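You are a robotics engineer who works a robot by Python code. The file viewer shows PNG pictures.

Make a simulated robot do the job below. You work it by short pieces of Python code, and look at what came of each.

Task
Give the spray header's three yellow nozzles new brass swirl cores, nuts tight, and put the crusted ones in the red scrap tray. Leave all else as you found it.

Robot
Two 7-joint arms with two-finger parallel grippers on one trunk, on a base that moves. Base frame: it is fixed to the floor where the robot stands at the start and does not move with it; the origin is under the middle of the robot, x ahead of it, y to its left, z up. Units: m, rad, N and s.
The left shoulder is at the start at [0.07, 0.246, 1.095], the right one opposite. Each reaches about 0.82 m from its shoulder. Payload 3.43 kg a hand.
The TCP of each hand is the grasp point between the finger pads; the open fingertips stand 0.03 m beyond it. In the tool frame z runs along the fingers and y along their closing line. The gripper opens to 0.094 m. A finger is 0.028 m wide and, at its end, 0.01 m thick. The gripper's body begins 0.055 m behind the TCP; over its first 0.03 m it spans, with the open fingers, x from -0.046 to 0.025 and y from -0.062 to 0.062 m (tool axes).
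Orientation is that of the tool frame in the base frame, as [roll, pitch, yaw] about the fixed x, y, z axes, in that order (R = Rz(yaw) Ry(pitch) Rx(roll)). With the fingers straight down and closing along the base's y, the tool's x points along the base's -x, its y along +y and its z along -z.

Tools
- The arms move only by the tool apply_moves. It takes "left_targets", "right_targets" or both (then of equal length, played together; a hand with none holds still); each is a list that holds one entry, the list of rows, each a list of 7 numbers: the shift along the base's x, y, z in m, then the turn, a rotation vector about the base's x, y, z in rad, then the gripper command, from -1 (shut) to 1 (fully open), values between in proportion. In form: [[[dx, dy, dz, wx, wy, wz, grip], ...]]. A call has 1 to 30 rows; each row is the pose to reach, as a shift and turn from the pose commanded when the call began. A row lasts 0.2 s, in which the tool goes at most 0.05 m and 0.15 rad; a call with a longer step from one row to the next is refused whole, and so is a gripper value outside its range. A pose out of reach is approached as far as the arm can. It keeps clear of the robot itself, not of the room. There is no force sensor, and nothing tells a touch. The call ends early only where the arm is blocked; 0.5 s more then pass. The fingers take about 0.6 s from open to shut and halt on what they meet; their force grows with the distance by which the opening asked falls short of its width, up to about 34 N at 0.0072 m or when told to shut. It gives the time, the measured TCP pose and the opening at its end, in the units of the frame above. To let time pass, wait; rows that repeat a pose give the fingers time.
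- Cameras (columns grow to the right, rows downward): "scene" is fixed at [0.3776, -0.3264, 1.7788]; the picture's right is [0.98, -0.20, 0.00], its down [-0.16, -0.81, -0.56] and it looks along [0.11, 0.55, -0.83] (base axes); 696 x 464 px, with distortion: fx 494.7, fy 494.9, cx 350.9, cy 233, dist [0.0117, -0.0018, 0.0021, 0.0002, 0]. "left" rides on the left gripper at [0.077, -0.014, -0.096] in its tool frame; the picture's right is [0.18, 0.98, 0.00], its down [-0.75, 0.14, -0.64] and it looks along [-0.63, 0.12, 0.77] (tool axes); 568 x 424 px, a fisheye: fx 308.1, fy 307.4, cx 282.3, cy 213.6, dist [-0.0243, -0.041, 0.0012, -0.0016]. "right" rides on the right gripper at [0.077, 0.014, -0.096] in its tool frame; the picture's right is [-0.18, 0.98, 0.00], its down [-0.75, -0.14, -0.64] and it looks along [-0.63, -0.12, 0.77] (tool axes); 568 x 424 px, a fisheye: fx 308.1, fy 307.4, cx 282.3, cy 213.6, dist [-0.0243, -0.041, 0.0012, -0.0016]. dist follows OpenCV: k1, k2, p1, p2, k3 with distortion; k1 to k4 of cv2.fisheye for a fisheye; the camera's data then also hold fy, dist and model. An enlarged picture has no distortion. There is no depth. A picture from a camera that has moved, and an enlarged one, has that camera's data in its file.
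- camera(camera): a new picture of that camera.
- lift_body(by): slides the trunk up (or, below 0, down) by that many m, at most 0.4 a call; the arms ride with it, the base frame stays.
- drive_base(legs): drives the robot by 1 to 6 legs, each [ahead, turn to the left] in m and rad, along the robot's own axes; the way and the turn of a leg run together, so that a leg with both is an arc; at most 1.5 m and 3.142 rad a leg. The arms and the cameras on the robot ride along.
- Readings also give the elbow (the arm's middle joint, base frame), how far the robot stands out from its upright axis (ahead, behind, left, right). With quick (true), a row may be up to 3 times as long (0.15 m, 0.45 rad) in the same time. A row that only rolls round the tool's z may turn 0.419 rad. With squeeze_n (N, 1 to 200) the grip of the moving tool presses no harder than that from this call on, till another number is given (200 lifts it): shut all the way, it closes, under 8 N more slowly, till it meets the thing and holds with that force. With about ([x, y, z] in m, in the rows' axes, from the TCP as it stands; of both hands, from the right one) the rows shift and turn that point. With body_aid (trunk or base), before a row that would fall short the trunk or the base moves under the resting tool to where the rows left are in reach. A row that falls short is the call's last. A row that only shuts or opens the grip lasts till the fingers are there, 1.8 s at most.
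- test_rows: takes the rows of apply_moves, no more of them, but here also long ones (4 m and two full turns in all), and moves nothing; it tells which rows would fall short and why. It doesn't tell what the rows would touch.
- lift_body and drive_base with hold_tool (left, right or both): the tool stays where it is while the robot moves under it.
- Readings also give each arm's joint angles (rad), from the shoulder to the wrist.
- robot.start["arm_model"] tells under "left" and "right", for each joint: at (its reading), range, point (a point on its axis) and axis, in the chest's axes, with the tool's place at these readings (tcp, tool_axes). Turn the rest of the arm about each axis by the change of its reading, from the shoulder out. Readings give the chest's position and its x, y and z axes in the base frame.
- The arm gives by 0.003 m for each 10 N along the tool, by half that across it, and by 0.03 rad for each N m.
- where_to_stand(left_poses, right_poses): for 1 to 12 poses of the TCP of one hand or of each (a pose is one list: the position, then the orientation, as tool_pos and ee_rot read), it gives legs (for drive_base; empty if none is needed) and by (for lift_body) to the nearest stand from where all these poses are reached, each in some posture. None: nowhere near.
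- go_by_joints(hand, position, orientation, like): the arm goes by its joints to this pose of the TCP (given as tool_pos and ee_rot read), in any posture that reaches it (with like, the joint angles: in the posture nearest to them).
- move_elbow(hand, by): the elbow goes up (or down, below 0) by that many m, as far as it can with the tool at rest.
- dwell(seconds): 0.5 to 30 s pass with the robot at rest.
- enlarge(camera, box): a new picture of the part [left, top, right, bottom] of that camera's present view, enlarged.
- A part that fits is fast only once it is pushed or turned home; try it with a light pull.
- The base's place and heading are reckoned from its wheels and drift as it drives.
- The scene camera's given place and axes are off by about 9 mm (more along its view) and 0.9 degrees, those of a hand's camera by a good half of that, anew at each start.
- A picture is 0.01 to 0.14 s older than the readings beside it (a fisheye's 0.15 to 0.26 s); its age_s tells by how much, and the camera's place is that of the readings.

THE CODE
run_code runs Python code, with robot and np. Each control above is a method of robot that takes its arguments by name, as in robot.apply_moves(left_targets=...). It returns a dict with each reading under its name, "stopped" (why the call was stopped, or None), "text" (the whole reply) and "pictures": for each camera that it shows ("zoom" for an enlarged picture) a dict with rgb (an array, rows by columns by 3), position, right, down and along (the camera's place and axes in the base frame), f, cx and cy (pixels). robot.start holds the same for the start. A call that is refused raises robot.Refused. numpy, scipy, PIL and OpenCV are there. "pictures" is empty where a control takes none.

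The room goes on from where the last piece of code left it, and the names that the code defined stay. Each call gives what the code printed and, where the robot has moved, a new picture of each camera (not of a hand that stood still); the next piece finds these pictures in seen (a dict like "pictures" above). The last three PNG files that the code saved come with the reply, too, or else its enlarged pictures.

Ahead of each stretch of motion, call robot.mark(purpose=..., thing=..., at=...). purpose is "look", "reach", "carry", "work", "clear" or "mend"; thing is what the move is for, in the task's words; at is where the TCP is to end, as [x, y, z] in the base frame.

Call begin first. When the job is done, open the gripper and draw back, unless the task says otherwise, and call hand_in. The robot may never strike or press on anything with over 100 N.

Request:
begin()

```text
The code runs in /workdir/runs/start0.
time: 0.0
left_tool_pos: [0.3327, 0.5042, 1.1434]
left_ee_rot: [-3.141, -0.001, 3.141]
left_gripper_width: 0.0938
left_joint angles: [2.96, -0.131, -0.937, 1.794, 0.709, -1.611, -0.496]
left_elbow: [0.1412, 0.2312, 1.3777]
right_tool_pos: [0.3554, 0.0392, 1.1082]
right_ee_rot: [-3.141, -0.002, -3.141]
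right_gripper_width: 0.094
right_joint angles: [2.189, 0.255, 1.569, 1.724, 1.529, 1.991, -2.311]
right_elbow: [0.3083, -0.2925, 1.2615]
trunk travel left (down, up): [-0.675, 0.165]
robot x, y, heading: [0.0016, 0.0009, 0.005]
stands out: [0.417, 0.272, 0.566, 0.342]
chest position: [-0.0, -0.0, 1.0945]
chest axes: [[1.0, 0.0, -0.0001], [0.0, 1.0, -0.0001], [0.0001, 0.0001, 1.0]]
at 0 s; pictures: scene, right, left
```

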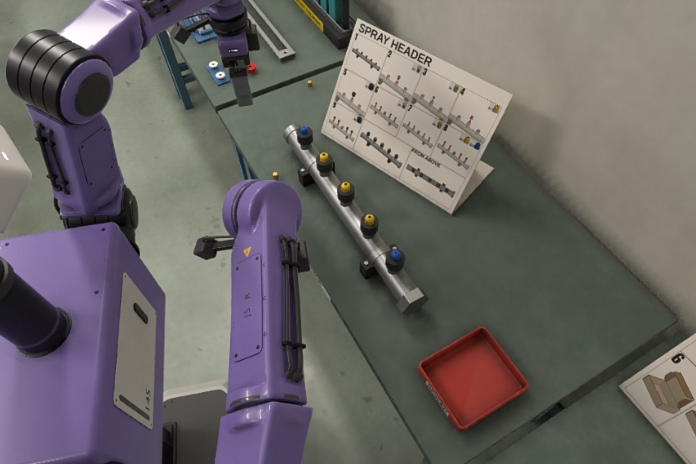

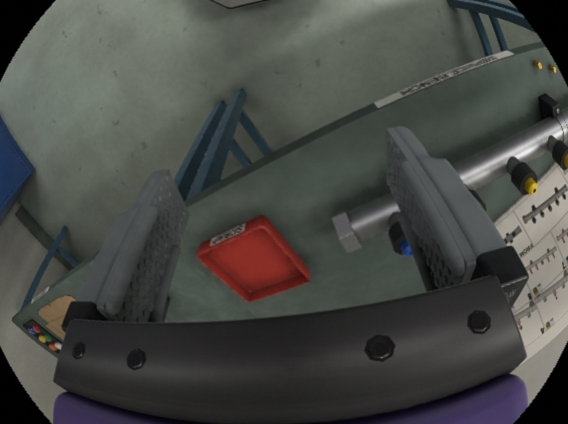

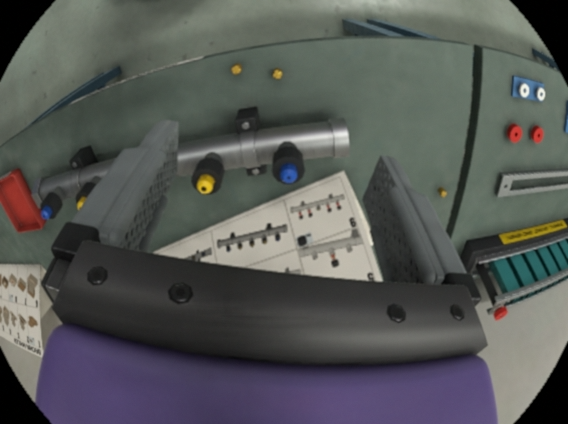

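```python
from PIL import Image
import cv2, json
def save(p,name):
    Image.fromarray(p['rgb']).save(name)
r=robot.enlarge(camera='scene',box=[320,10,520,220]); save(r['pictures']['zoom'],'a.png'); print(r['text'])
print({k:v for k,v in r['pictures']['zoom'].items() if k!='rgb'}, r['pictures']['zoom']['rgb'].shape)
r=robot.enlarge(camera='scene',box=[260,110,440,320]); save(r['pictures']['zoom'],'b.png')
print(robot.start.keys())
for c,p in robot.start['pictures'].items(): print(c,{k:v for k,v in p.items() if k!='rgb'})
print(robot.start['arm_model'])
```

```text
2.19 times; it has an f, cx and cy of its own
{'position': array([ 0.3776, -0.3264,  1.7788]), 'right': array([ 0.9801, -0.1987,  0.    ]), 'down': array([-0.1646, -0.8119, -0.5602]), 'along': array([ 0.1113,  0.549 , -0.8284]), 'f': 1082.6, 'cx': 196.9, 'cy': 488.1, 'age_s': 0.055} (460, 696, 3)
dict_keys(['stopped', 'text', 'time', 'left_tool_pos', 'left_ee_rot', 'left_gripper_width', 'left_joint angles', 'left_elbow', 'right_tool_pos', 'right_ee_rot', 'right_gripper_width', 'right_joint angles', 'right_elbow', 'trunk travel left (down, up)', 'robot x, y, heading', 'stands out', 'chest position', 'chest axes', 'pictures', 'arm_model'])
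scene {'position': array([ 0.3776, -0.3264,  1.7788]), 'right': array([ 0.9801, -0.1987,  0.    ]), 'down': array([-0.1646, -0.8119, -0.5602]), 'along': array([ 0.1113,  0.549 , -0.8284]), 'f': 494.7, 'cx': 350.9, 'cy': 233.0, 'fy': 494.9, 'dist': array([ 0.0117, -0.0018,  0.0021,  0.0002,  0.    ]), 'model': 'radial', 'age_s': 0.055}
right {'position': array([0.2787, 0.0523, 1.205 ]), 'right': array([ 1.847e-01,  9.828e-01, -4.000e-04]), 'down': array([ 0.7547, -0.1415,  0.6407]), 'along': array([ 0.6297, -0.1186, -0.7678]), 'f': 308.1, 'cx': 282.3, 'cy': 213.6, 'fy': 307.4, 'dist': array([-0.0243, -0.041 ,  0.0012, -0.0016]), 'model': 'fisheye', 'age_s': 0.223}
left {'position': array([0.2563, 0.4896, 1.2388]), 'right': array([-0.1843,  0.9829,  0.0011]), 'down': array([0.7537, 0.1406, 0.6419]), 'along': array([ 0.6308,  0.1191, -0.7667]), 'f': 308.1, 'cx': 282.3, 'cy': 213.6, 'fy': 307.4, 'dist': array([-0.0243, -0.041 ,  0.0012, -0.0016]), 'model': 'fisheye', 'age_s': 0.184}
{'left': {'at': [2.96008, -0.13038, -0.93654, 1.79333, 0.70895, -1.61111, -0.49532], 'range': [[-1.15192, 2.96706], [-0.40143, 2.56563], [-2.56563, 2.56563], [0.03491, 2.51327], [-2.86234, 2.86234], [-2.86234, 2.86234], [-3.00197, 3.00197]], 'point': [[0.0699, 0.1769, 0.0001], [0.0699, 0.2461, 0.0001], [0.0854, 0.2348, 0.0848], [0.1395, 0.2321, 0.2824], [0.2072, 0.3201, 0.2871], [0.3317, 0.5038, 0.2373], [0.3318, 0.5038, 0.1823]], 'axis': [[0.0, -1.0, -0.0001], [-0.9836, 0.0, 0.1804], [-0.1789, 0.1302, -0.9752], [-0.7784, 0.5876, 0.2212], [-0.5475, -0.8077, 0.219], [0.411, -0.7623, 0.4999], [-0.0007, -0.0007, 1.0]], 'slides': [False, False, False, False, False, False, False], 'tcp': [0.3319, 0.5039, 0.0473], 'tool_axes': [[-1.0, 0.0003, -0.0007], [0.0003, 1.0, 0.0007], [0.0007, 0.0007, -1.0]]}, 'right':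 {'at': [2.18829, 0.25429, 1.56957, 1.72473, 1.52961, 1.99177, -2.31064], 'range': [[-1.15192, 2.96706], [-0.40143, 2.56563], [-2.56563, 2.56563], [0.03491, 2.51327], [-2.86234, 2.86234], [-2.86234, 2.86234], [-3.00197, 3.00197]], 'point': [[0.0699, -0.1772, 0.0001], [0.0699, -0.2464, 0.0], [0.1384, -0.2683, 0.0487], [0.3045, -0.2906, 0.1666], [0.3373, -0.187, 0.1898], [0.3561, 0.0392, 0.2028], [0.356, 0.0393, 0.1478]], 'axis': [[0.0, -1.0, -0.0001], [0.5791, 0.0001, -0.8153], [0.7891, -0.2516, 0.5604], [-0.5788, 0.0011, 0.8155], [0.0824, 0.995, 0.0572], [-0.6401, 0.5844, -0.4988], [-0.0012, 0.0011, -1.0]], 'slides': [False, False, False, False, False, False, False], 'tcp': [0.3559, 0.0394, 0.0128], 'tool_axes': [[-1.0, 0.0002, 0.0012], [0.0002, 1.0, 0.0011], [-0.0012, 0.0011, -1.0]]}}
at 0 s; pictures: a.png, b.png
```

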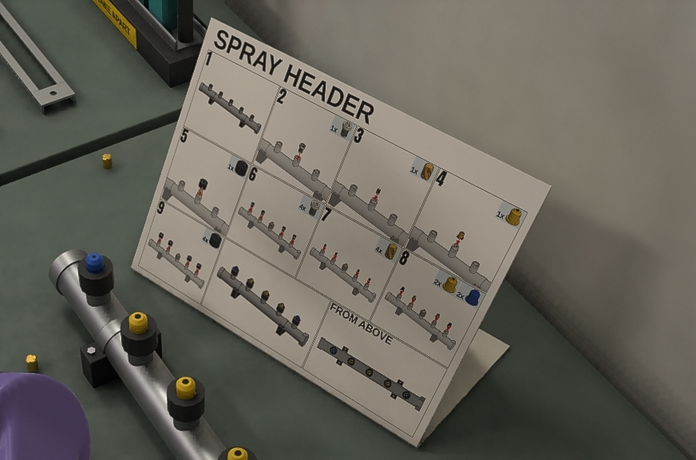

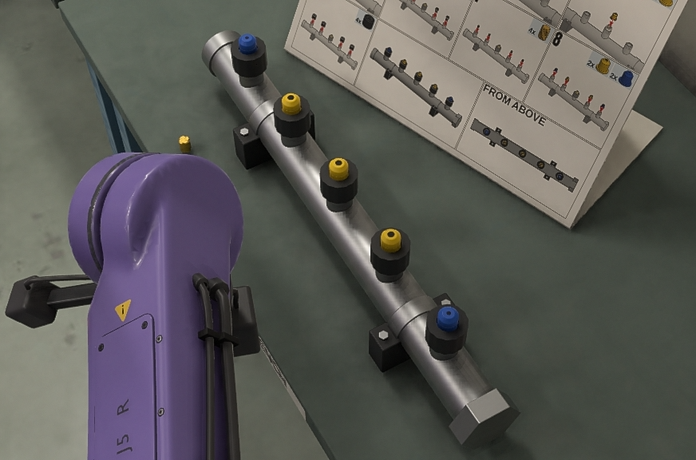

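```python
def zoom(cam,box,name):
    r=robot.enlarge(camera=cam,box=box); p=r['pictures']['zoom']; save(p,name); return p
zoom('scene',[365,40,455,110],'a.png')
zoom('scene',[425,70,515,150],'b.png')
zoom('scene',[320,70,420,160],'c.png')
```

```text
at 0 s; pictures: a.png, b.png, c.png
```

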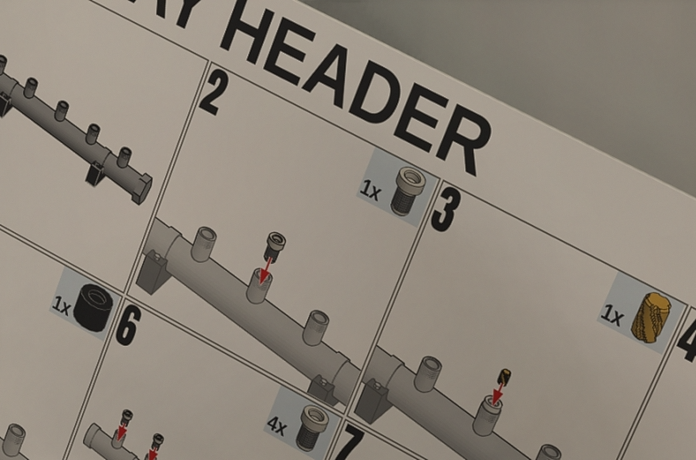

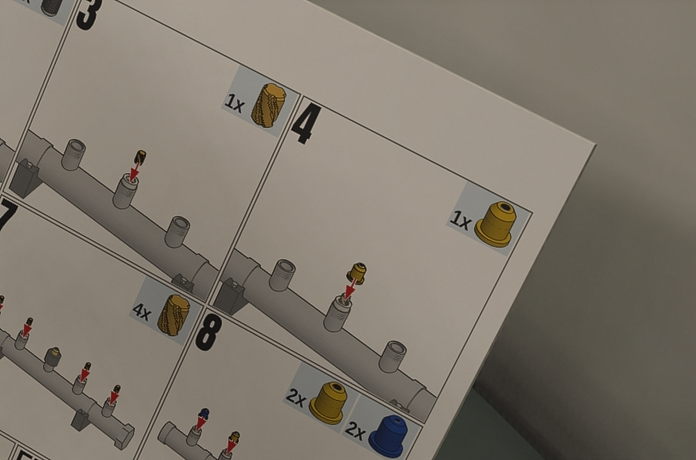

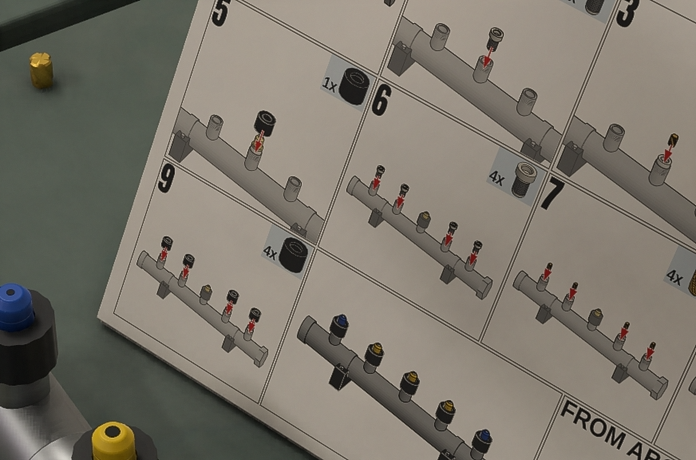

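```python
zoom('left',[180,40,360,210],'a.png')
zoom('left',[200,160,400,300],'b.png')
zoom('right',[440,20,568,220],'c.png')
```

```text
at 0 s; pictures: a.png, b.png, c.png
```

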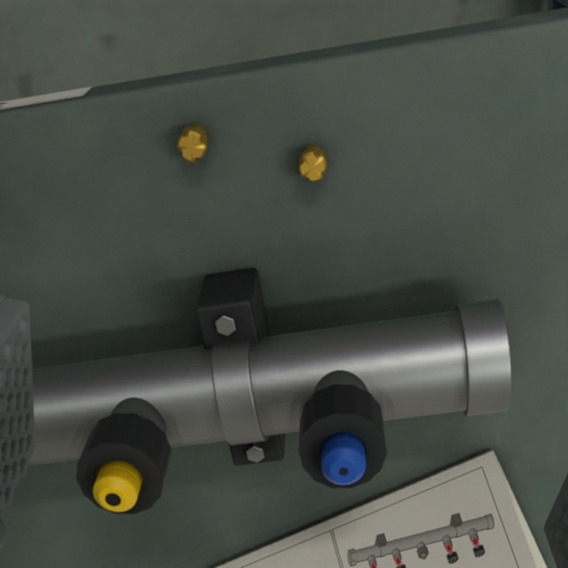

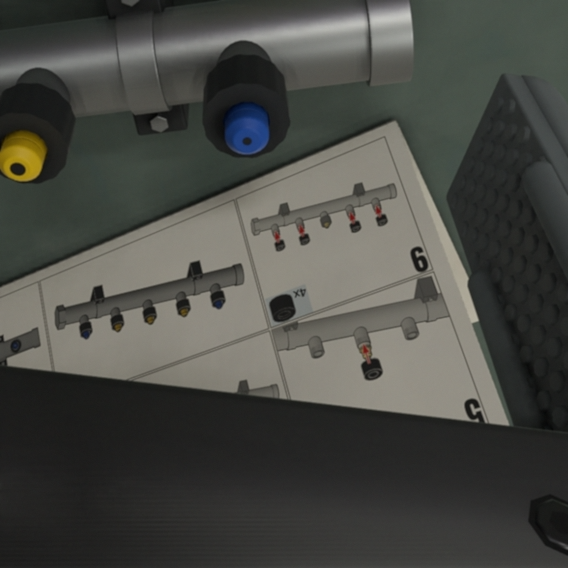

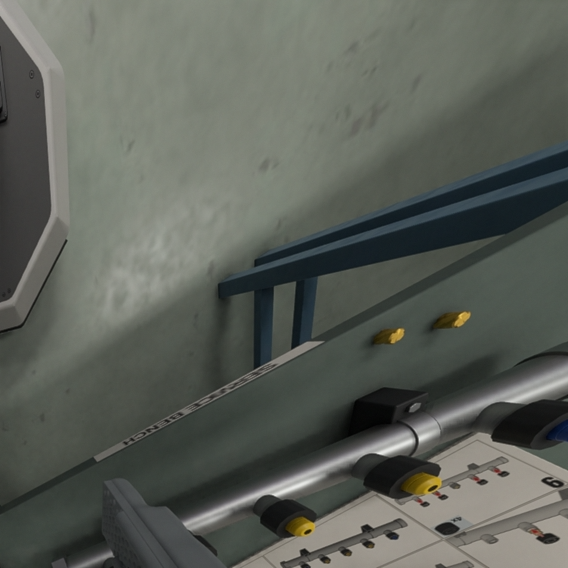

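```python
Z={}
def zoom(cam,box,name):
    r=robot.enlarge(camera=cam,box=box); p=r['pictures']['zoom']; save(p,name+'.png'); Z[name]=p; return p
def ray(p,u,v):
    if p.get('model')=='fisheye':
        K=np.array([[p['f'],0,p['cx']],[0,p['fy'],p['cy']],[0,0,1]])
        x,y=cv2.fisheye.undistortPoints(np.array([[[u,v]]],float),K,np.array(p['dist'],float))[0,0]
    elif p.get('model')=='radial':
        K=np.array([[p['f'],0,p['cx']],[0,p['fy'],p['cy']],[0,0,1]])
        x,y=cv2.undistortPoints(np.array([[[u,v]]],float),K,np.array(p['dist'],float))[0,0]
    else:
        x,y=(u-p['cx'])/p['f'],(v-p['cy'])/p['f']
    d=x*np.array(p['right'])+y*np.array(p['down'])+np.array(p['along'])
    return np.array(p['position'],float),d/np.linalg.norm(d)
def proj(p,X):
    d=np.array(X,float)-p['position']
    c=np.array([d@p['right'],d@p['down'],d@p['along']])
    if p.get('model')=='fisheye':
        K=np.array([[p['f'],0,p['cx']],[0,p['fy'],p['cy']],[0,0,1]])
        return cv2.fisheye.projectPoints(c.reshape(1,1,3),np.zeros(3),np.zeros(3),K,np.array(p['dist'],float))[0][0,0]
    if p.get('model')=='radial':
        K=np.array([[p['f'],0,p['cx']],[0,p['fy'],p['cy']],[0,0,1]])
        return cv2.projectPoints(c.reshape(1,1,3),np.zeros(3),np.zeros(3),K,np.array(p['dist'],float))[0][0,0]
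    return np.array([p['cx']+p['f']*c[0]/c[2],p['cy']+p['f']*c[1]/c[2]])
def tri(*rays):
    A=np.zeros((3,3));b=np.zeros(3)
    for o,d in rays:
        M=np.eye(3)-np.outer(d,d);A+=M;b+=M@o
    X=np.linalg.solve(A,b)
    return X,[round(float(np.linalg.norm(np.cross(X-o,d))),4) for o,d in rays]
def atz(r,z):
    o,d=r; return o+d*(z-o[2])/d[2]
np.set_printoptions(precision=4,suppress=True)
zoom('scene',[260,115,380,235],'s1')
zoom('scene',[330,190,450,320],'s2')
zoom('left',[400,150,490,230],'l3')
```

```text
at 0 s; pictures: s1.png, s2.png, l3.png
```

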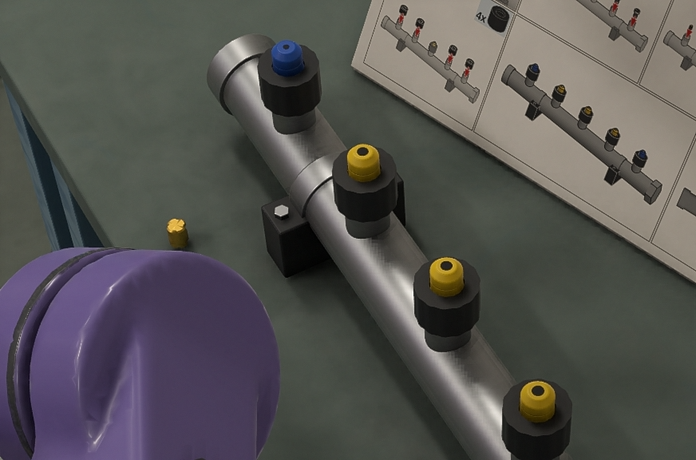

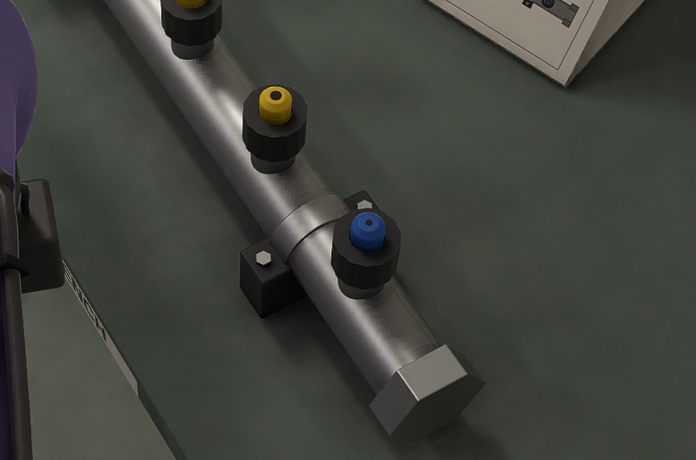

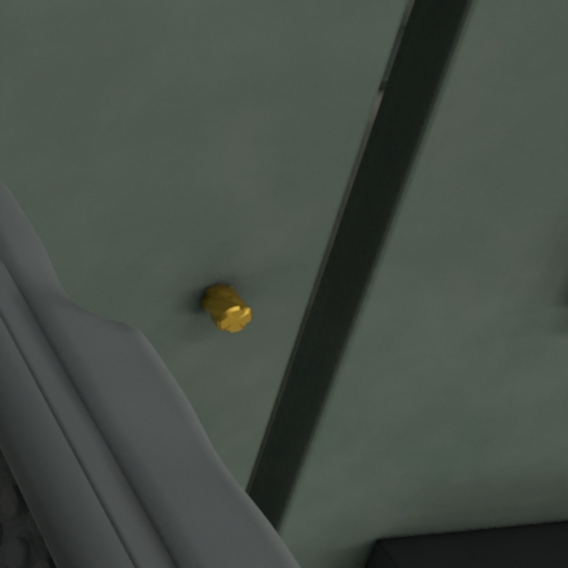

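```python
zoom('left',[180,40,360,210],'l1')
zoom('right',[470,30,568,210],'r1')
zoom('right',[180,190,440,320],'r2')
```

```text
at 0 s; pictures: l1.png, r1.png, r2.png
```

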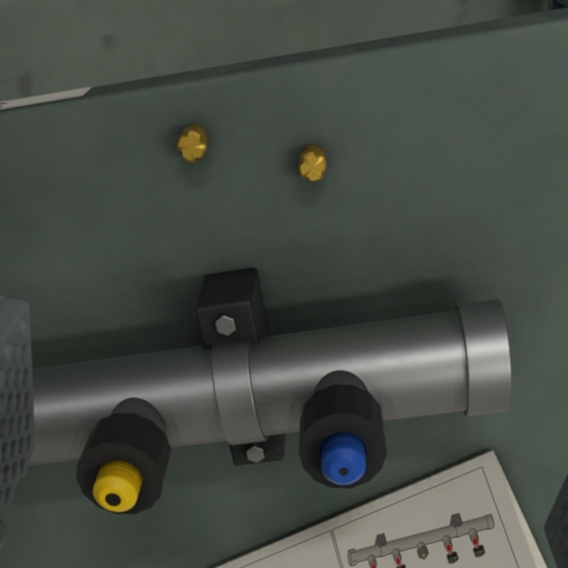

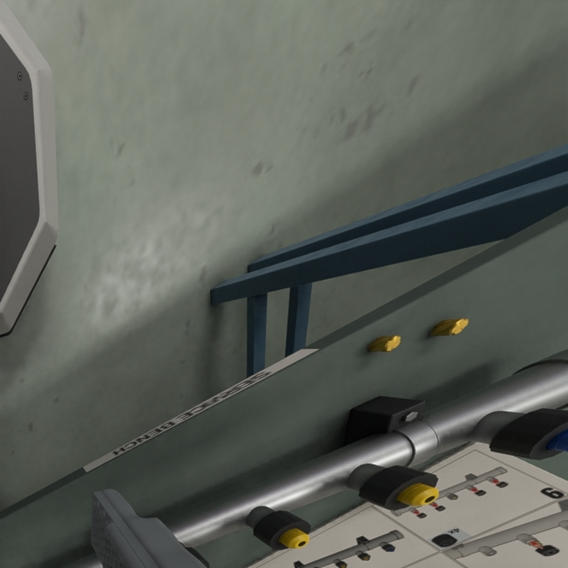

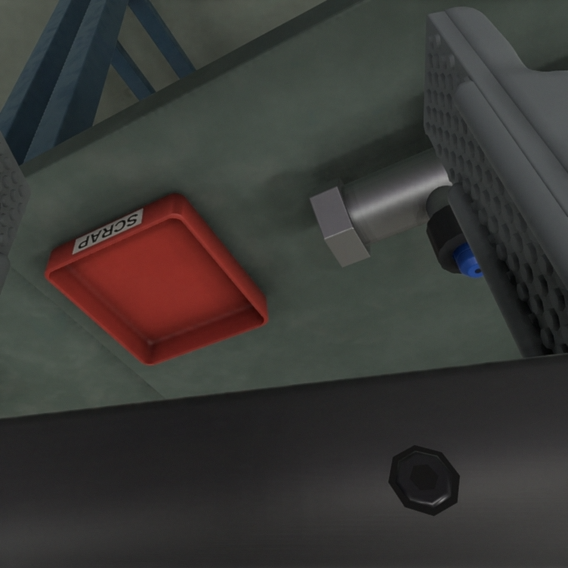

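```python
s1,s2,l1,l3,r1,r2=[Z[k] for k in 's1 s2 l1 l3 r1 r2'.split()]
S=robot.start['pictures']['scene'];L0=robot.start['pictures']['left'];R0=robot.start['pictures']['right']
print('blueL',tri(ray(s1,286,47),ray(l1,343.5,471)))
print('Y1',tri(ray(s1,362.5,152),ray(l1,113.5,499)), tri(ray(r1,431,494),ray(l1,113.5,499)),tri(ray(s1,362.5,152),ray(r1,431,494)))
print('Y2',tri(ray(s1,446.5,265),ray(r1,301,540)))
print('blueR',tri(ray(s2,368.5,222),ray(r2,478,270)))
print('coreB',tri(ray(s1,177,226),ray(l1,313,166)),tri(ray(r1,461,326),ray(l1,313,166)))
print('coreA',tri(ray(r1,394,343),ray(l1,192,146)))
print('coreC',tri(ray(S,310,82),ray(l3,234,318)))
print('bolt',tri(ray(s1,281,211),ray(l1,225,326)),tri(ray(r1,412,416),ray(l1,225,326)))
for n,a,b in [('t1',(460,430),(50,272)),('t2',(419,363),(180,200)),('t3',(482,326),(268,318)),('t4',(528,385),(150,363))]:
    print(n,tri(ray(S,*a),ray(r2,*b)))
```

```text
blueL (array([0.4382, 0.5318, 0.9573]), [0.0014, 0.0014])
Y1 (array([0.47  , 0.4387, 0.956 ]), [0.0008, 0.0008]) (array([0.4611, 0.44  , 0.9636]), [0.0019, 0.0019]) (array([0.468 , 0.4477, 0.9531]), [0.0053, 0.0053])
Y2 (array([0.5016, 0.3508, 0.9546]), [0.0035, 0.0035])
blueR (array([0.5639, 0.1551, 0.9649]), [0.0039, 0.0039])
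coreB (array([0.3537, 0.5025, 0.8447]), [0.001, 0.001]) (array([0.3482, 0.5019, 0.8518]), [0.0027, 0.0027])
coreA (array([0.3507, 0.449 , 0.85  ]), [0.0023, 0.0023])
coreC (array([0.4906, 0.83  , 0.84  ]), [0.0037, 0.0037])
bolt (array([0.4204, 0.4732, 0.8771]), [0.0006, 0.0006]) (array([0.4146, 0.4734, 0.8846]), [0.0017, 0.0017])
t1 (array([ 0.6125, -0.1593,  0.8649]), [0.0099, 0.0099])
t2 (array([ 0.5714, -0.0315,  0.8532]), [0.0019, 0.0019])
t3 (array([0.7133, 0.0161, 0.8648]), [0.0055, 0.0055])
t4 (array([ 0.7582, -0.1091,  0.8655]), [0.0082, 0.0082])
at 0 s; pictures: none, as the robot has not moved
```

```python
print('cardBL',tri(ray(s1,351,69),ray(l1,493,451)))
zt=0.83
BL=atz(ray(s1,351,69),zt);BR=atz(ray(s2,567,86),zt);print(BL,BR,np.linalg.norm(BL-BR))
e=(BR-BL)/np.linalg.norm(BR-BL)
def atplane(r,P,n):
    o,d=r; return o+d*((P-o)@n)/(d@n)
print('TL',atplane(ray(S,357,19),BL,e),'TR',atplane(ray(S,513,94),BR,e))
for uv in [(216,107),(425,462),(680,321),(470,464),(340,70),(460,430),(419,363),(482,326),(528,385)]:
    print(uv,atz(ray(S,*uv),zt))
for n,(p,u,v) in dict(Y1=(s1,362.5,152),Y2=(s1,446.5,265),Y3=(s1,538,391),Y3b=(s2,275.5,95),B0=(s1,286,47),B4=(s2,368.5,222)).items():
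    print(n,atz(ray(p,u,v),0.957))
print(s1['f'],l1['f'],l3['f'])
from scipy.spatial.transform import Rotation as Rot
def fk(q,side='left',chest=None):
    m=robot.start['arm_model'][side]
    T=np.eye(4); pts=[]
    for i in range(7):
        a=np.array(m['axis'][i]);a=a/np.linalg.norm(a);p=np.array(m['point'][i])
        pts.append((T@np.r_[p,1])[:3])
        Rr=Rot.from_rotvec(a*(q[i]-m['at'][i])).as_matrix()
        M=np.eye(4);M[:3,:3]=Rr;M[:3,3]=p-Rr@p
        T=T@M
    c=np.array([0,0,1.0945]) if chest is None else np.array(chest)
    return (T@np.r_[m['tcp'],1])[:3]+c, T[:3,:3]@np.array(m['tool_axes']).T, np.array(pts)+c
P0=np.array(robot.start['left_tool_pos'])
for name,X in dict(Y1=[.469,.44,.93],Y3=[.532,.25,.93],tray=[.65,-.05,.89],C=[.49,.83,.86],A=[.351,.449,.86]).items():
    d=np.array(X)-P0
    print(name,robot.test_rows(left_targets=[[[*d,0,0,0,1]]])['text'])
```

```text
cardBL (array([0.4892, 0.6334, 0.8311]), [0.0012, 0.0012])
[0.4903 0.6359 0.83  ] [0.751  0.3074 0.83  ] 0.419376535520415
TL [0.606  0.7277 1.0908] TR [0.8631 0.3963 1.0978]
(216, 107) [0.2199 0.7945 0.83  ]
(425, 462) [ 0.5363 -0.199   0.83  ]
(680, 321) [ 1.1252 -0.045   0.83  ]
(470, 464) [ 0.6127 -0.2176  0.83  ]
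(340, 70) [0.5897 0.8837 0.83  ]
(460, 430) [ 0.6137 -0.1603  0.83  ]
(419, 363) [ 0.5749 -0.0257  0.83  ]
(482, 326) [0.7229 0.0237 0.83  ]
(528, 385) [ 0.7672 -0.1079  0.83  ]
Y1 [0.4706 0.4385 0.957 ]
Y2 [0.5023 0.3446 0.957 ]
Y3 [0.5335 0.2493 0.957 ]
Y3b [0.5335 0.2499 0.957 ]
B0 [0.4393 0.5335 0.957 ]
B4 [0.5648 0.1553 0.957 ]
1894.6 816.0 1295.7
Y1 every row is in reach
Y3 every row is in reach
tray left hand would fall short: row 1 (row 1: the arm would meet the other arm; short by 0.086 m and 0.0 rad; no clear posture reaches the last pose from here; it does with the base 0.1 m ahead and 0.0 to the left; it does with the tool turned by [-0.367, -0.367, 0.0] rad about the base axes; with body_aid the robot looks for a place from which the rows are in reach)
C left hand would fall short: row 1 (row 1: the arm is stretched; short by 0.119 m and 0.0 rad; no clear posture reaches the last pose from here; with body_aid the robot looks for a place from which the rows are in reach)
A every row is in reach
at 0 s; pictures: scene
```

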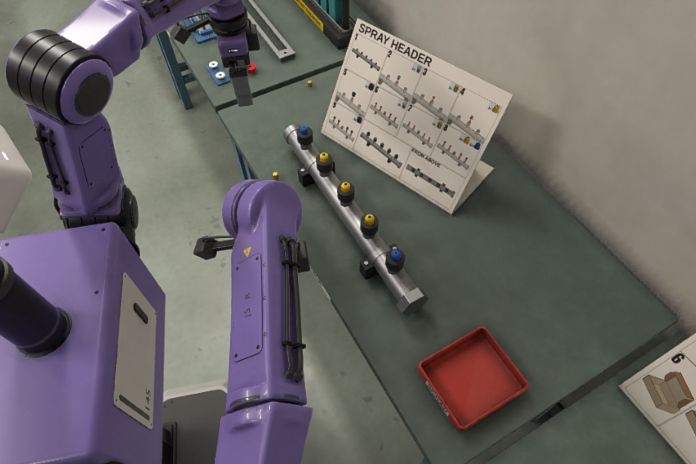

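```python
zoom('scene',[0,230,340,464],'a')
zoom('right',[100,0,400,200],'b')
zoom('scene',[150,0,360,140],'c')
for n,p,uv in [('legR',R0,(243,92)),('legL',R0,(452,3)),('legL2',L0,(345,22)),('legR2',L0,(120,70)),('S',S,(188,108))]:
    X=atz(ray(p,*uv),0);print(n,X,X[:2]@[.953,.303],X[:2]@[-.303,.953])
for z in [0.1,0.2,0.3,0.4]:
    print(z,[atz(ray(R0,*uv),z)[:2] for uv in [(207,0),(232,8),(265,0)]],[atz(ray(S,*uv),z)[:2] for uv in [(165,392),(225,382)]])
d=[np.pi,0,np.pi]
print(robot.where_to_stand(left_poses=[[.49,.83,.86,*d],[.47,.44,.93,*d],[.533,.25,.93,*d],[.351,.449,.86,*d]],right_poses=[[.47,.44,.95,*d],[.533,.25,.95,*d],[.66,-.07,.9,*d]])['text'])
```

```text
legR [ 0.61   -0.1713  0.    ] 0.5294303969600741 -0.34811249332604466
legL [0.2794 0.7654 0.    ] 0.4981825754871999 0.6447210582997586
legL2 [0.2761 0.7421 0.    ] 0.48793929696528493 0.6235991986999433
legR2 [ 0.5952 -0.1715  0.    ] 0.5152882712872956 -0.34383854630616445
S [-0.0617  1.7963  0.    ] 0.48546388545747887 1.7305548369726231
0.1 [array([ 0.1951, -0.1958]), array([ 0.2531, -0.118 ]), array([ 0.25  , -0.0021])] [array([-0.136 ,  0.2802]), array([0.0629, 0.2734])]
0.2 [array([ 0.2027, -0.1734]), array([ 0.2554, -0.1026]), array([0.2526, 0.0028])] [array([-0.1054,  0.244 ]), array([0.0816, 0.2376])]
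0.3 [array([ 0.2103, -0.1509]), array([ 0.2577, -0.0872]), array([0.2552, 0.0077])] [array([-0.0748,  0.2079]), array([0.1004, 0.2019])]
0.4 [array([ 0.2178, -0.1285]), array([ 0.26  , -0.0718]), array([0.2578, 0.0127])] [array([-0.0442,  0.1718]), array([0.1191, 0.1662])]
legs: [[0.0, 1.326], [0.3092, 0.0], [0.0, -1.326]]
by: 0.1
at 0 s; pictures: scene, a.png, b.png, c.png
```

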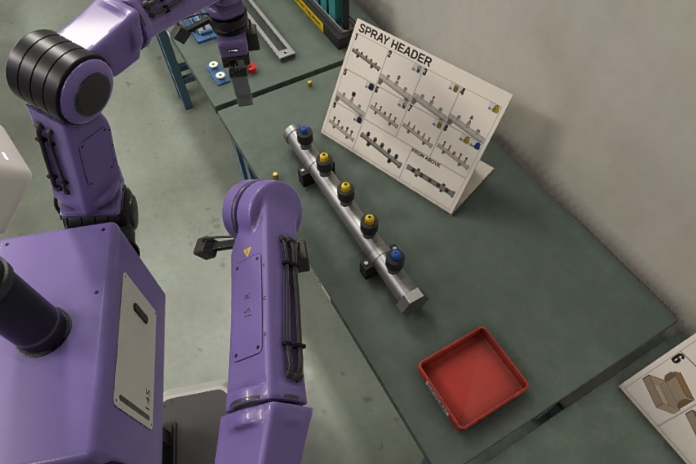

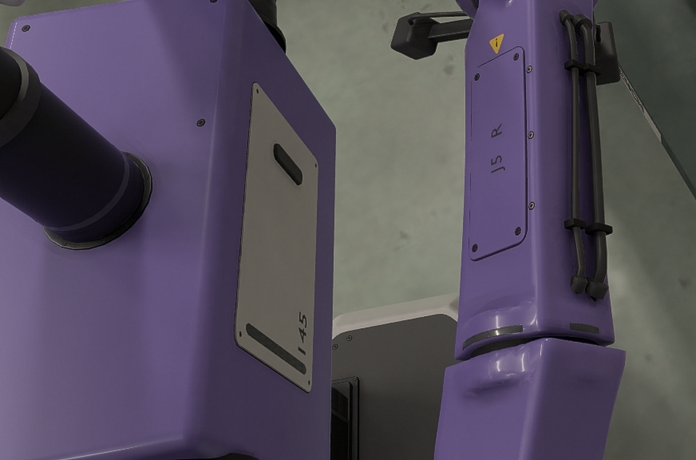

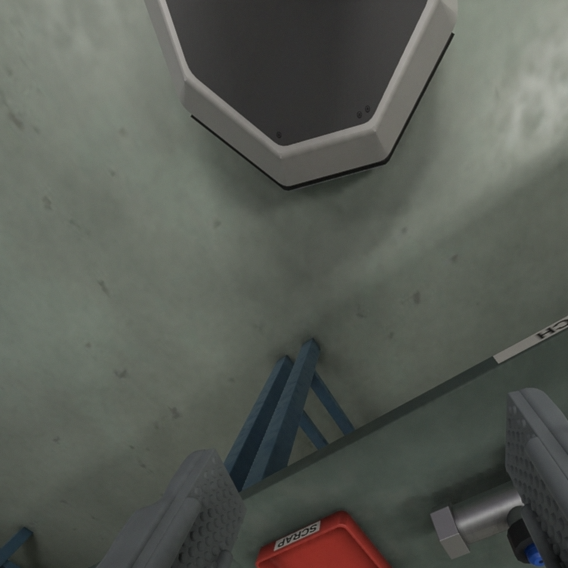

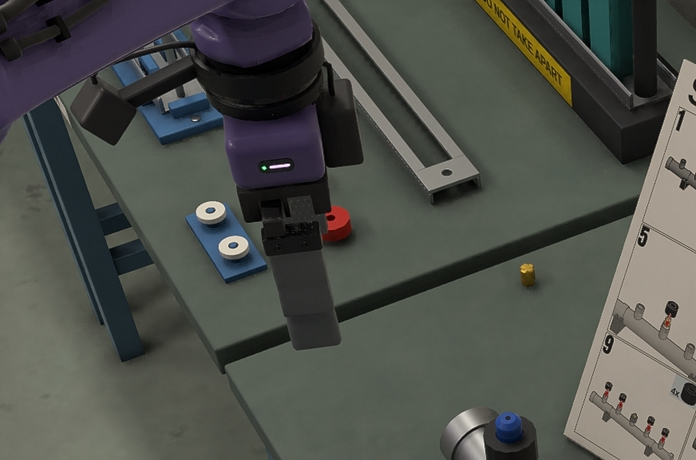

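```python
LAST=robot.start
# keep sharp views of the open fingers for calibration
zoom('left',[60,90,230,260],'fl1'); zoom('left',[340,130,510,300],'fl2')
zoom('right',[80,140,250,310],'fr1'); zoom('right',[350,100,520,270],'fr2')
for k in ['fl1','fl2','fr1','fr2','l1','l3','r1','r2']:
    side='left' if k[0]=='l' or k[:2]=='fl' else 'right'
    Z[k]['tp']=np.array(robot.start[side+'_tool_pos']);Z[k]['tr']=np.array(robot.start[side+'_ee_rot']);Z[k]['side']=side
robot.mark(purpose='reach',thing='nut of the first yellow nozzle',at=[0.47,0.44,0.95])
r=robot.drive_base(legs=[[0,1.20],[0.222,0],[0,-0.898]]);LAST=r
print(r['text'])
```

```text
time: 7.2
left_tool_pos: [0.2413, 0.7871, 1.1418]
left_ee_rot: [-3.141, -0.001, -2.838]
left_gripper_width: 0.0938
left_joint angles: [2.96, -0.129, -0.935, 1.791, 0.709, -1.613, -0.492]
left_elbow: [0.1412, 0.4698, 1.3766]
right_tool_pos: [0.403, 0.3529, 1.1084]
right_ee_rot: [3.141, -0.002, -2.837]
right_gripper_width: 0.094
right_joint angles: [2.189, 0.255, 1.569, 1.724, 1.529, 1.991, -2.311]
right_elbow: [0.4535, 0.0218, 1.2601]
trunk travel left (down, up): [-0.675, 0.165]
robot x, y, heading: [0.0784, 0.2106, 0.304]
stands out: [0.417, 0.272, 0.567, 0.342]
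chest position: [0.0755, 0.2087, 1.0949]
chest axes: [[0.9543, 0.299, 0.0], [-0.299, 0.9543, -0.0005], [-0.0002, 0.0005, 1.0]]
at 7 s; pictures: scene, right, left, fl2.png, fr1.png, fr2.png
```

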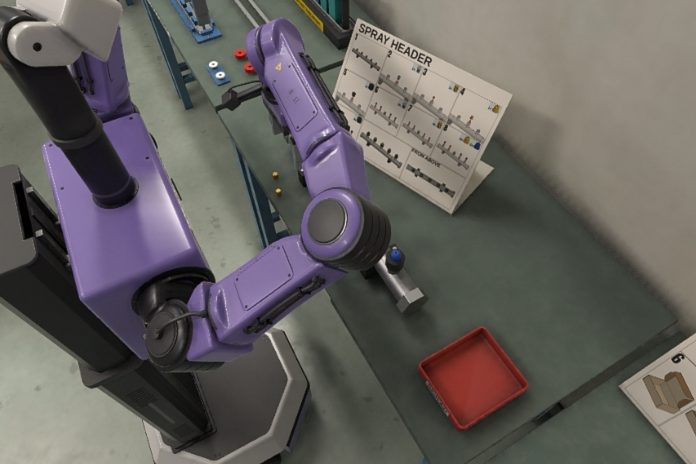

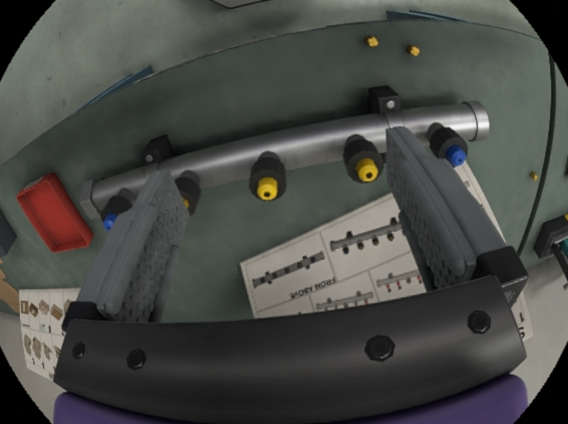

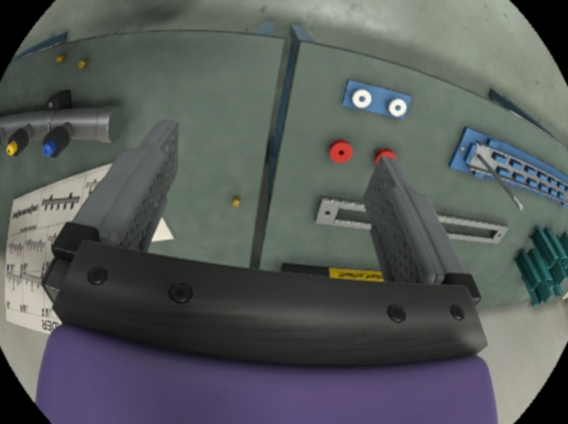

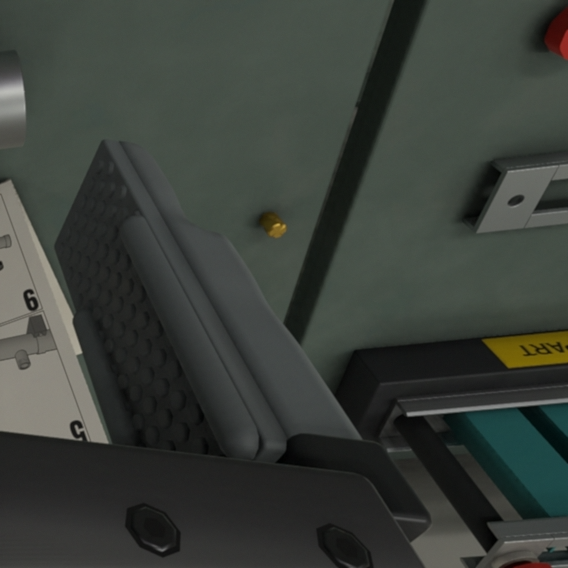

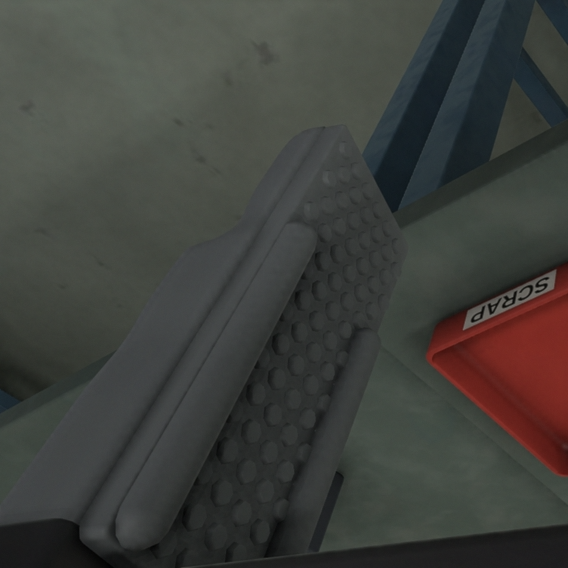

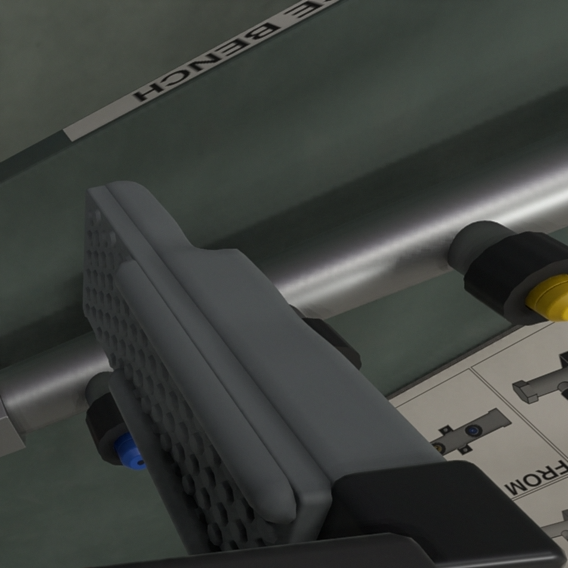

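```python
CUR={'left':seen['left'],'right':seen['right'],'scene':seen['scene']}
def Rm(rpy): return Rot.from_euler('xyz',rpy).as_matrix()
def look(cam,X,size=95,name=None,fresh=False):
    if fresh: CUR[cam]=robot.camera(camera=cam)['pictures'][cam]
    u,v=proj(CUR[cam],X); W,H=(696,464) if cam=='scene' else (568,424)
    h=size/2; hv=h if cam!='scene' else h*2/3
    u=np.clip(u,h,W-h);v=np.clip(v,hv,H-hv)
    r=robot.enlarge(camera=cam,box=[int(round(u-h)),int(round(v-hv)),int(round(u+h)),int(round(v+hv))])
    p=r['pictures']['zoom']
    if cam!='scene':
        p['side']=cam;p['tp']=np.array(LAST[cam+'_tool_pos']);p['tr']=np.array(LAST[cam+'_ee_rot']);p['q']=np.array(LAST[cam+'_joint angles'])
    if name: Z[name]=p
    return p
def sheet(ps,name,cols=3,sz=420):
    ims=[cv2.resize(p['rgb'] if isinstance(p,dict) else p,(sz,sz),interpolation=cv2.INTER_AREA) for p in ps]
    while len(ims)%cols: ims.append(np.zeros((sz,sz,3),np.uint8))
    Image.fromarray(np.vstack([np.hstack(ims[i:i+cols]) for i in range(0,len(ims),cols)])).save(name)
W=dict(B0=[.4393,.5335,.957],Y1=[.4706,.4385,.957],Y2=[.5023,.3446,.957],Y3=[.5335,.2495,.957],B4=[.5648,.1553,.957],A=[.352,.449,.847],B=[.352,.5025,.847],C=[.49,.83,.847])
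W={k:np.array(v) for k,v in W.items()}
ps=[look('right',W[k],70,'R1'+k) for k in ['Y1','Y2','B0','A','B','C']]
sheet(ps,'a.png')
ps=[look('left',W[k],70,'L1'+k) for k in ['Y1','B0','A','B','C']]
sheet(ps,'b.png')
for k in ['R1Y1','L1Y1','l1','r1']:
    p=Z[k];R=Rm(p['tr']);print(k,p['rgb'].shape,p['f'],p['cx'],p['cy'],R.T@(p['position']-p['tp']),R.T@p['along'],R.T@p['right'])
for s in ['left','right']:
    p=CUR[s];R=Rm(LAST[s+'_ee_rot']);print(s,R.T@(p['position']-LAST[s+'_tool_pos']),R.T@p['along'],R.T@p['right'])
    p=robot.start['pictures'][s];R=Rm(robot.start[s+'_ee_rot']);print(s,R.T@(p['position']-robot.start[s+'_tool_pos']),R.T@p['along'],R.T@p['right'])
r=robot.enlarge(camera='left',box=[0,0,100,100]);print(r.keys(),r['text'])
r=robot.camera(camera='left');print(r.keys(),r['text'],r['pictures']['left']['position'],CUR['left']['position'])
```

```text
R1Y1 (568, 568, 3) 2118.9 -312.4 577.8 [ 0.0781  0.0119 -0.0962] [-0.6312 -0.1193  0.7664] [-0.1854  0.9826  0.0002]
L1Y1 (568, 568, 3) 718.4 1181.1 521.4 [ 0.0759 -0.014  -0.0967] [-0.6317  0.1203  0.7658] [ 0.1843  0.9828 -0.0024]
l1 (568, 568, 3) 816.0 325.9 565.9 [ 0.0765 -0.0147 -0.0953] [-0.6315  0.1199  0.766 ] [ 0.1849  0.9828 -0.0015]
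r1 (568, 568, 3) 266.5 -3.8 571.4 [ 0.0769  0.0131 -0.0967] [-0.6312 -0.1185  0.7666] [-0.1853  0.9827 -0.0006]
left [ 0.0759 -0.014  -0.0967] [-0.6317  0.1203  0.7658] [ 0.1843  0.9828 -0.0024]
left [ 0.0765 -0.0147 -0.0953] [-0.6315  0.1199  0.766 ] [ 0.1849  0.9828 -0.0015]
right [ 0.0781  0.0119 -0.0962] [-0.6312 -0.1193  0.7664] [-0.1854  0.9826  0.0002]
right [ 0.0769  0.0131 -0.0967] [-0.6312 -0.1185  0.7666] [-0.1853  0.9827 -0.0006]
dict_keys(['stopped', 'text', '1.09 times; it has an f, cx and cy of its own', 'pictures']) 1.09 times; it has an f, cx and cy of its own
dict_keys(['stopped', 'text', 'taken', 'pictures']) taken [0.1731 0.7511 1.2386] [0.1731 0.7511 1.2386]
at 7 s; pictures: a.png, b.png
```

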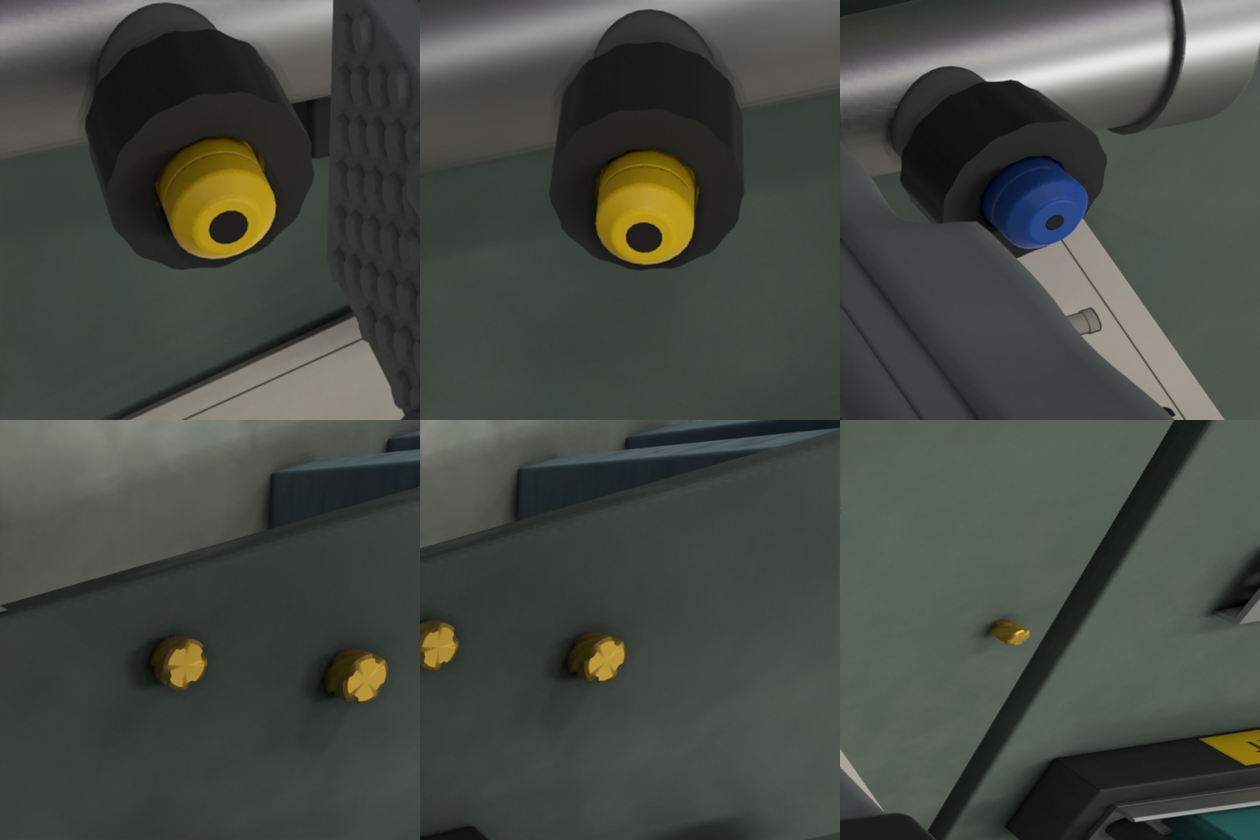

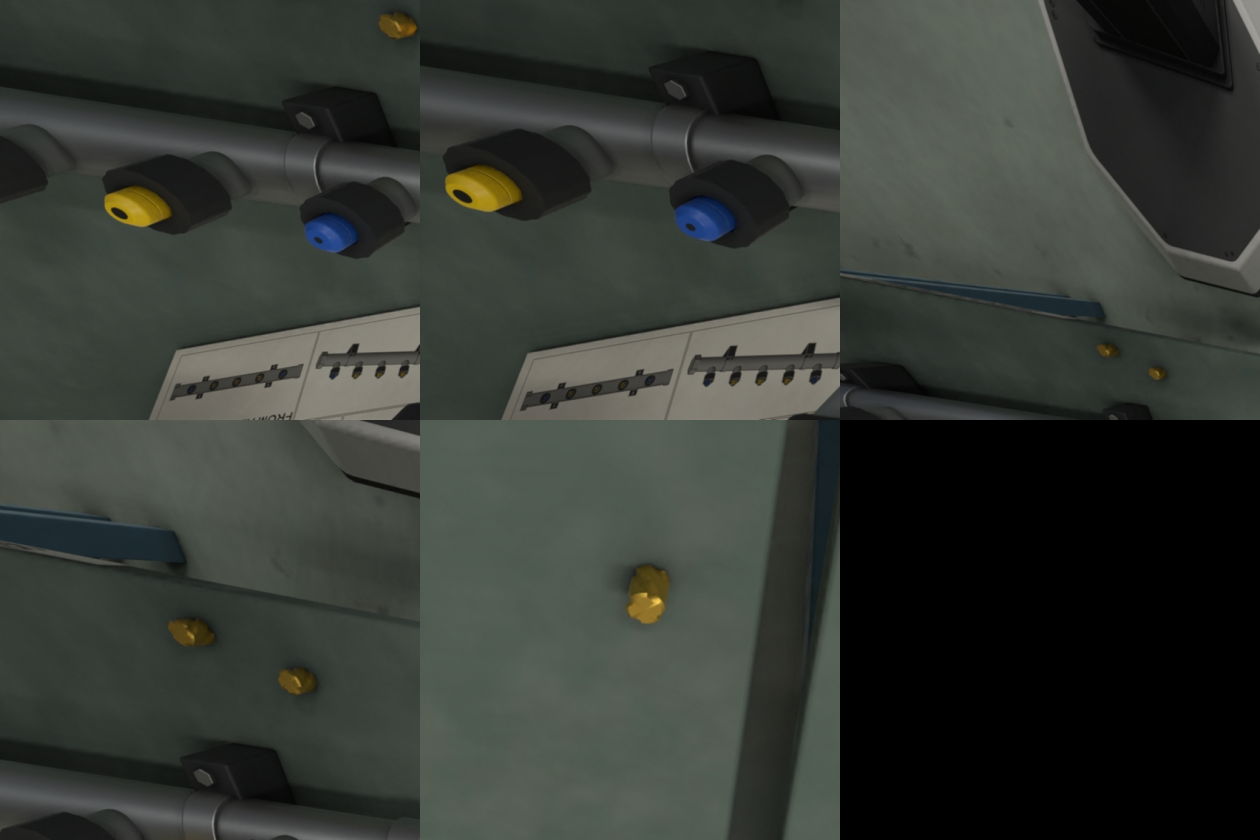

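```python
HN=np.array([0.953,0.303,0]);HU=np.array([-0.303,0.953,0]);PS0=0.307
def nu(n,u,z): return HN*n+HU*u+np.array([0,0,z])
def wrap(a): return (a+np.pi)%(2*np.pi)-np.pi
CMD={s:np.r_[LAST[s+'_tool_pos'],wrap(LAST[s+'_ee_rot'][2]-np.pi),0.094] for s in ['left','right']}  # x,y,z,psi,opening
LOG=[]
def g2c(w): return float(np.clip(w/0.094*2-1,-1,1))
def path(side,wps,v=0.042,w=0.135,rnd=0.03,nmin=2,n=None):
    P=[CMD[side].copy()]+[np.array(x,float) for x in wps]
    # dense polyline with rounded corners
    pts=[P[0]]
    for i in range(1,len(P)-1):
        a,b,c=P[i-1],P[i],P[i+1]
        la,lc=np.linalg.norm((a-b)[:3]),np.linalg.norm((c-b)[:3])
        if la<1e-6 or lc<1e-6 or rnd==0: pts.append(b);continue
        p0=b+(a-b)*min(rnd/la,.5);p2=b+(c-b)*min(rnd/lc,.5)
        for t in np.linspace(0,1,9): pts.append((1-t)**2*p0+2*t*(1-t)*b+t*t*p2)
    pts.append(P[-1]);pts=np.array(pts)
    d=np.diff(pts,axis=0);c=np.maximum(np.maximum(np.linalg.norm(d[:,:3],axis=1)/v,np.abs(d[:,3])/w),1e-6)
    s=np.r_[0,np.cumsum(c)]
    N=max(nmin,int(np.ceil(s[-1]))+1) if n is None else n
    wt=np.ones(N)
    if N>=3: wt[0]=wt[-1]=0.5
    t=np.cumsum(wt)/wt.sum()*s[-1]
    return np.array([[np.interp(x,s,pts[:,k]) for k in range(5)] for x in t])
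def torows(side,A):
    c=CMD[side];return [[[float(a[0]-c[0]),float(a[1]-c[1]),float(a[2]-c[2]),0.,0.,float(a[3]-c[3]),g2c(a[4])] for a in A]]
def state(s):
    r=LAST;return np.r_[r[s+'_tool_pos'],CMD[s][3]+wrap(r[s+'_ee_rot'][2]-np.pi-CMD[s][3]),r[s+'_gripper_width']]
def play(left=None,right=None,quiet=False,**kw):
    global LAST
    A={s:np.array(a) for s,a in [('left',left),('right',right)] if a is not None}
    N=max(len(a) for a in A.values())
    for s in A: A[s]=np.vstack([A[s]]+[A[s][-1:]]*(N-len(A[s])))
    k=int(np.ceil(N/30));edges=np.linspace(0,N,k+1).round().astype(int)
    for i,j in zip(edges[:-1],edges[1:]):
        r=robot.apply_moves(**{s+'_targets':torows(s,a[i:j]) for s,a in A.items()},**kw);LAST=r
        for s,a in A.items(): CMD[s]=a[j-1].copy()
        for c,p in r['pictures'].items(): CUR[c]=p
        LOG.append((r['time'],{s:(CMD[s].copy(),state(s),np.array(r[s+'_ee_rot']),np.array(r[s+'_joint angles']),{k:v for k,v in CUR[s].items() if k!='rgb'}) for s in A}))
        if r['stopped']: print('STOPPED',r['stopped'],r['text']);break
    if not quiet:
        for s in A: print(s,'t',r['time'],'cmd',CMD[s],'err',state(s)-CMD[s],'w',r[s+'_gripper_width'],'rp',np.array([wrap(r[s+'_ee_rot'][0]-np.pi),r[s+'_ee_rot'][1]]),'q',np.array(r[s+'_joint angles']))
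    return r
def test(left=None,right=None):
    A={s:np.array(a) for s,a in [('left',left),('right',right)] if a is not None}
    N=max(len(a) for a in A.values())
    for s in A: A[s]=np.vstack([A[s]]+[A[s][-1:]]*(N-len(A[s])))
    return robot.test_rows(**{s+'_targets':torows(s,a) for s,a in A.items()})['text']
RWAIT=np.r_[nu(.52,-.22,1.05),0.9,0.094]
pr=path('right',[RWAIT])
pl=path('left',[[.4706,.4385,1.03,PS0,0.094]],n=len(pr)+2)
print(len(pr),len(pl),test(left=pl,right=pr))
```

```text
12 14 left hand would fall short: row 4, 5, 6, 7, 8, 9, 10, 11, 12, 13, 14 (row 4: the arm would meet the robot's body; short by 0.032 m and 0.0 rad; another posture of the arm reaches the last pose; with body_aid the robot looks for a place from which the rows are in reach)
right hand would fall short: row 7, 8, 9, 10, 11, 12, 13, 14 (row 7: joint 7 at its end (1 is at the shoulder); short by 0.032 m and 0.052 rad; another posture of the arm reaches the last pose; with body_aid the robot looks for a place from which the rows are in reach)
at 7 s; pictures: scene
```

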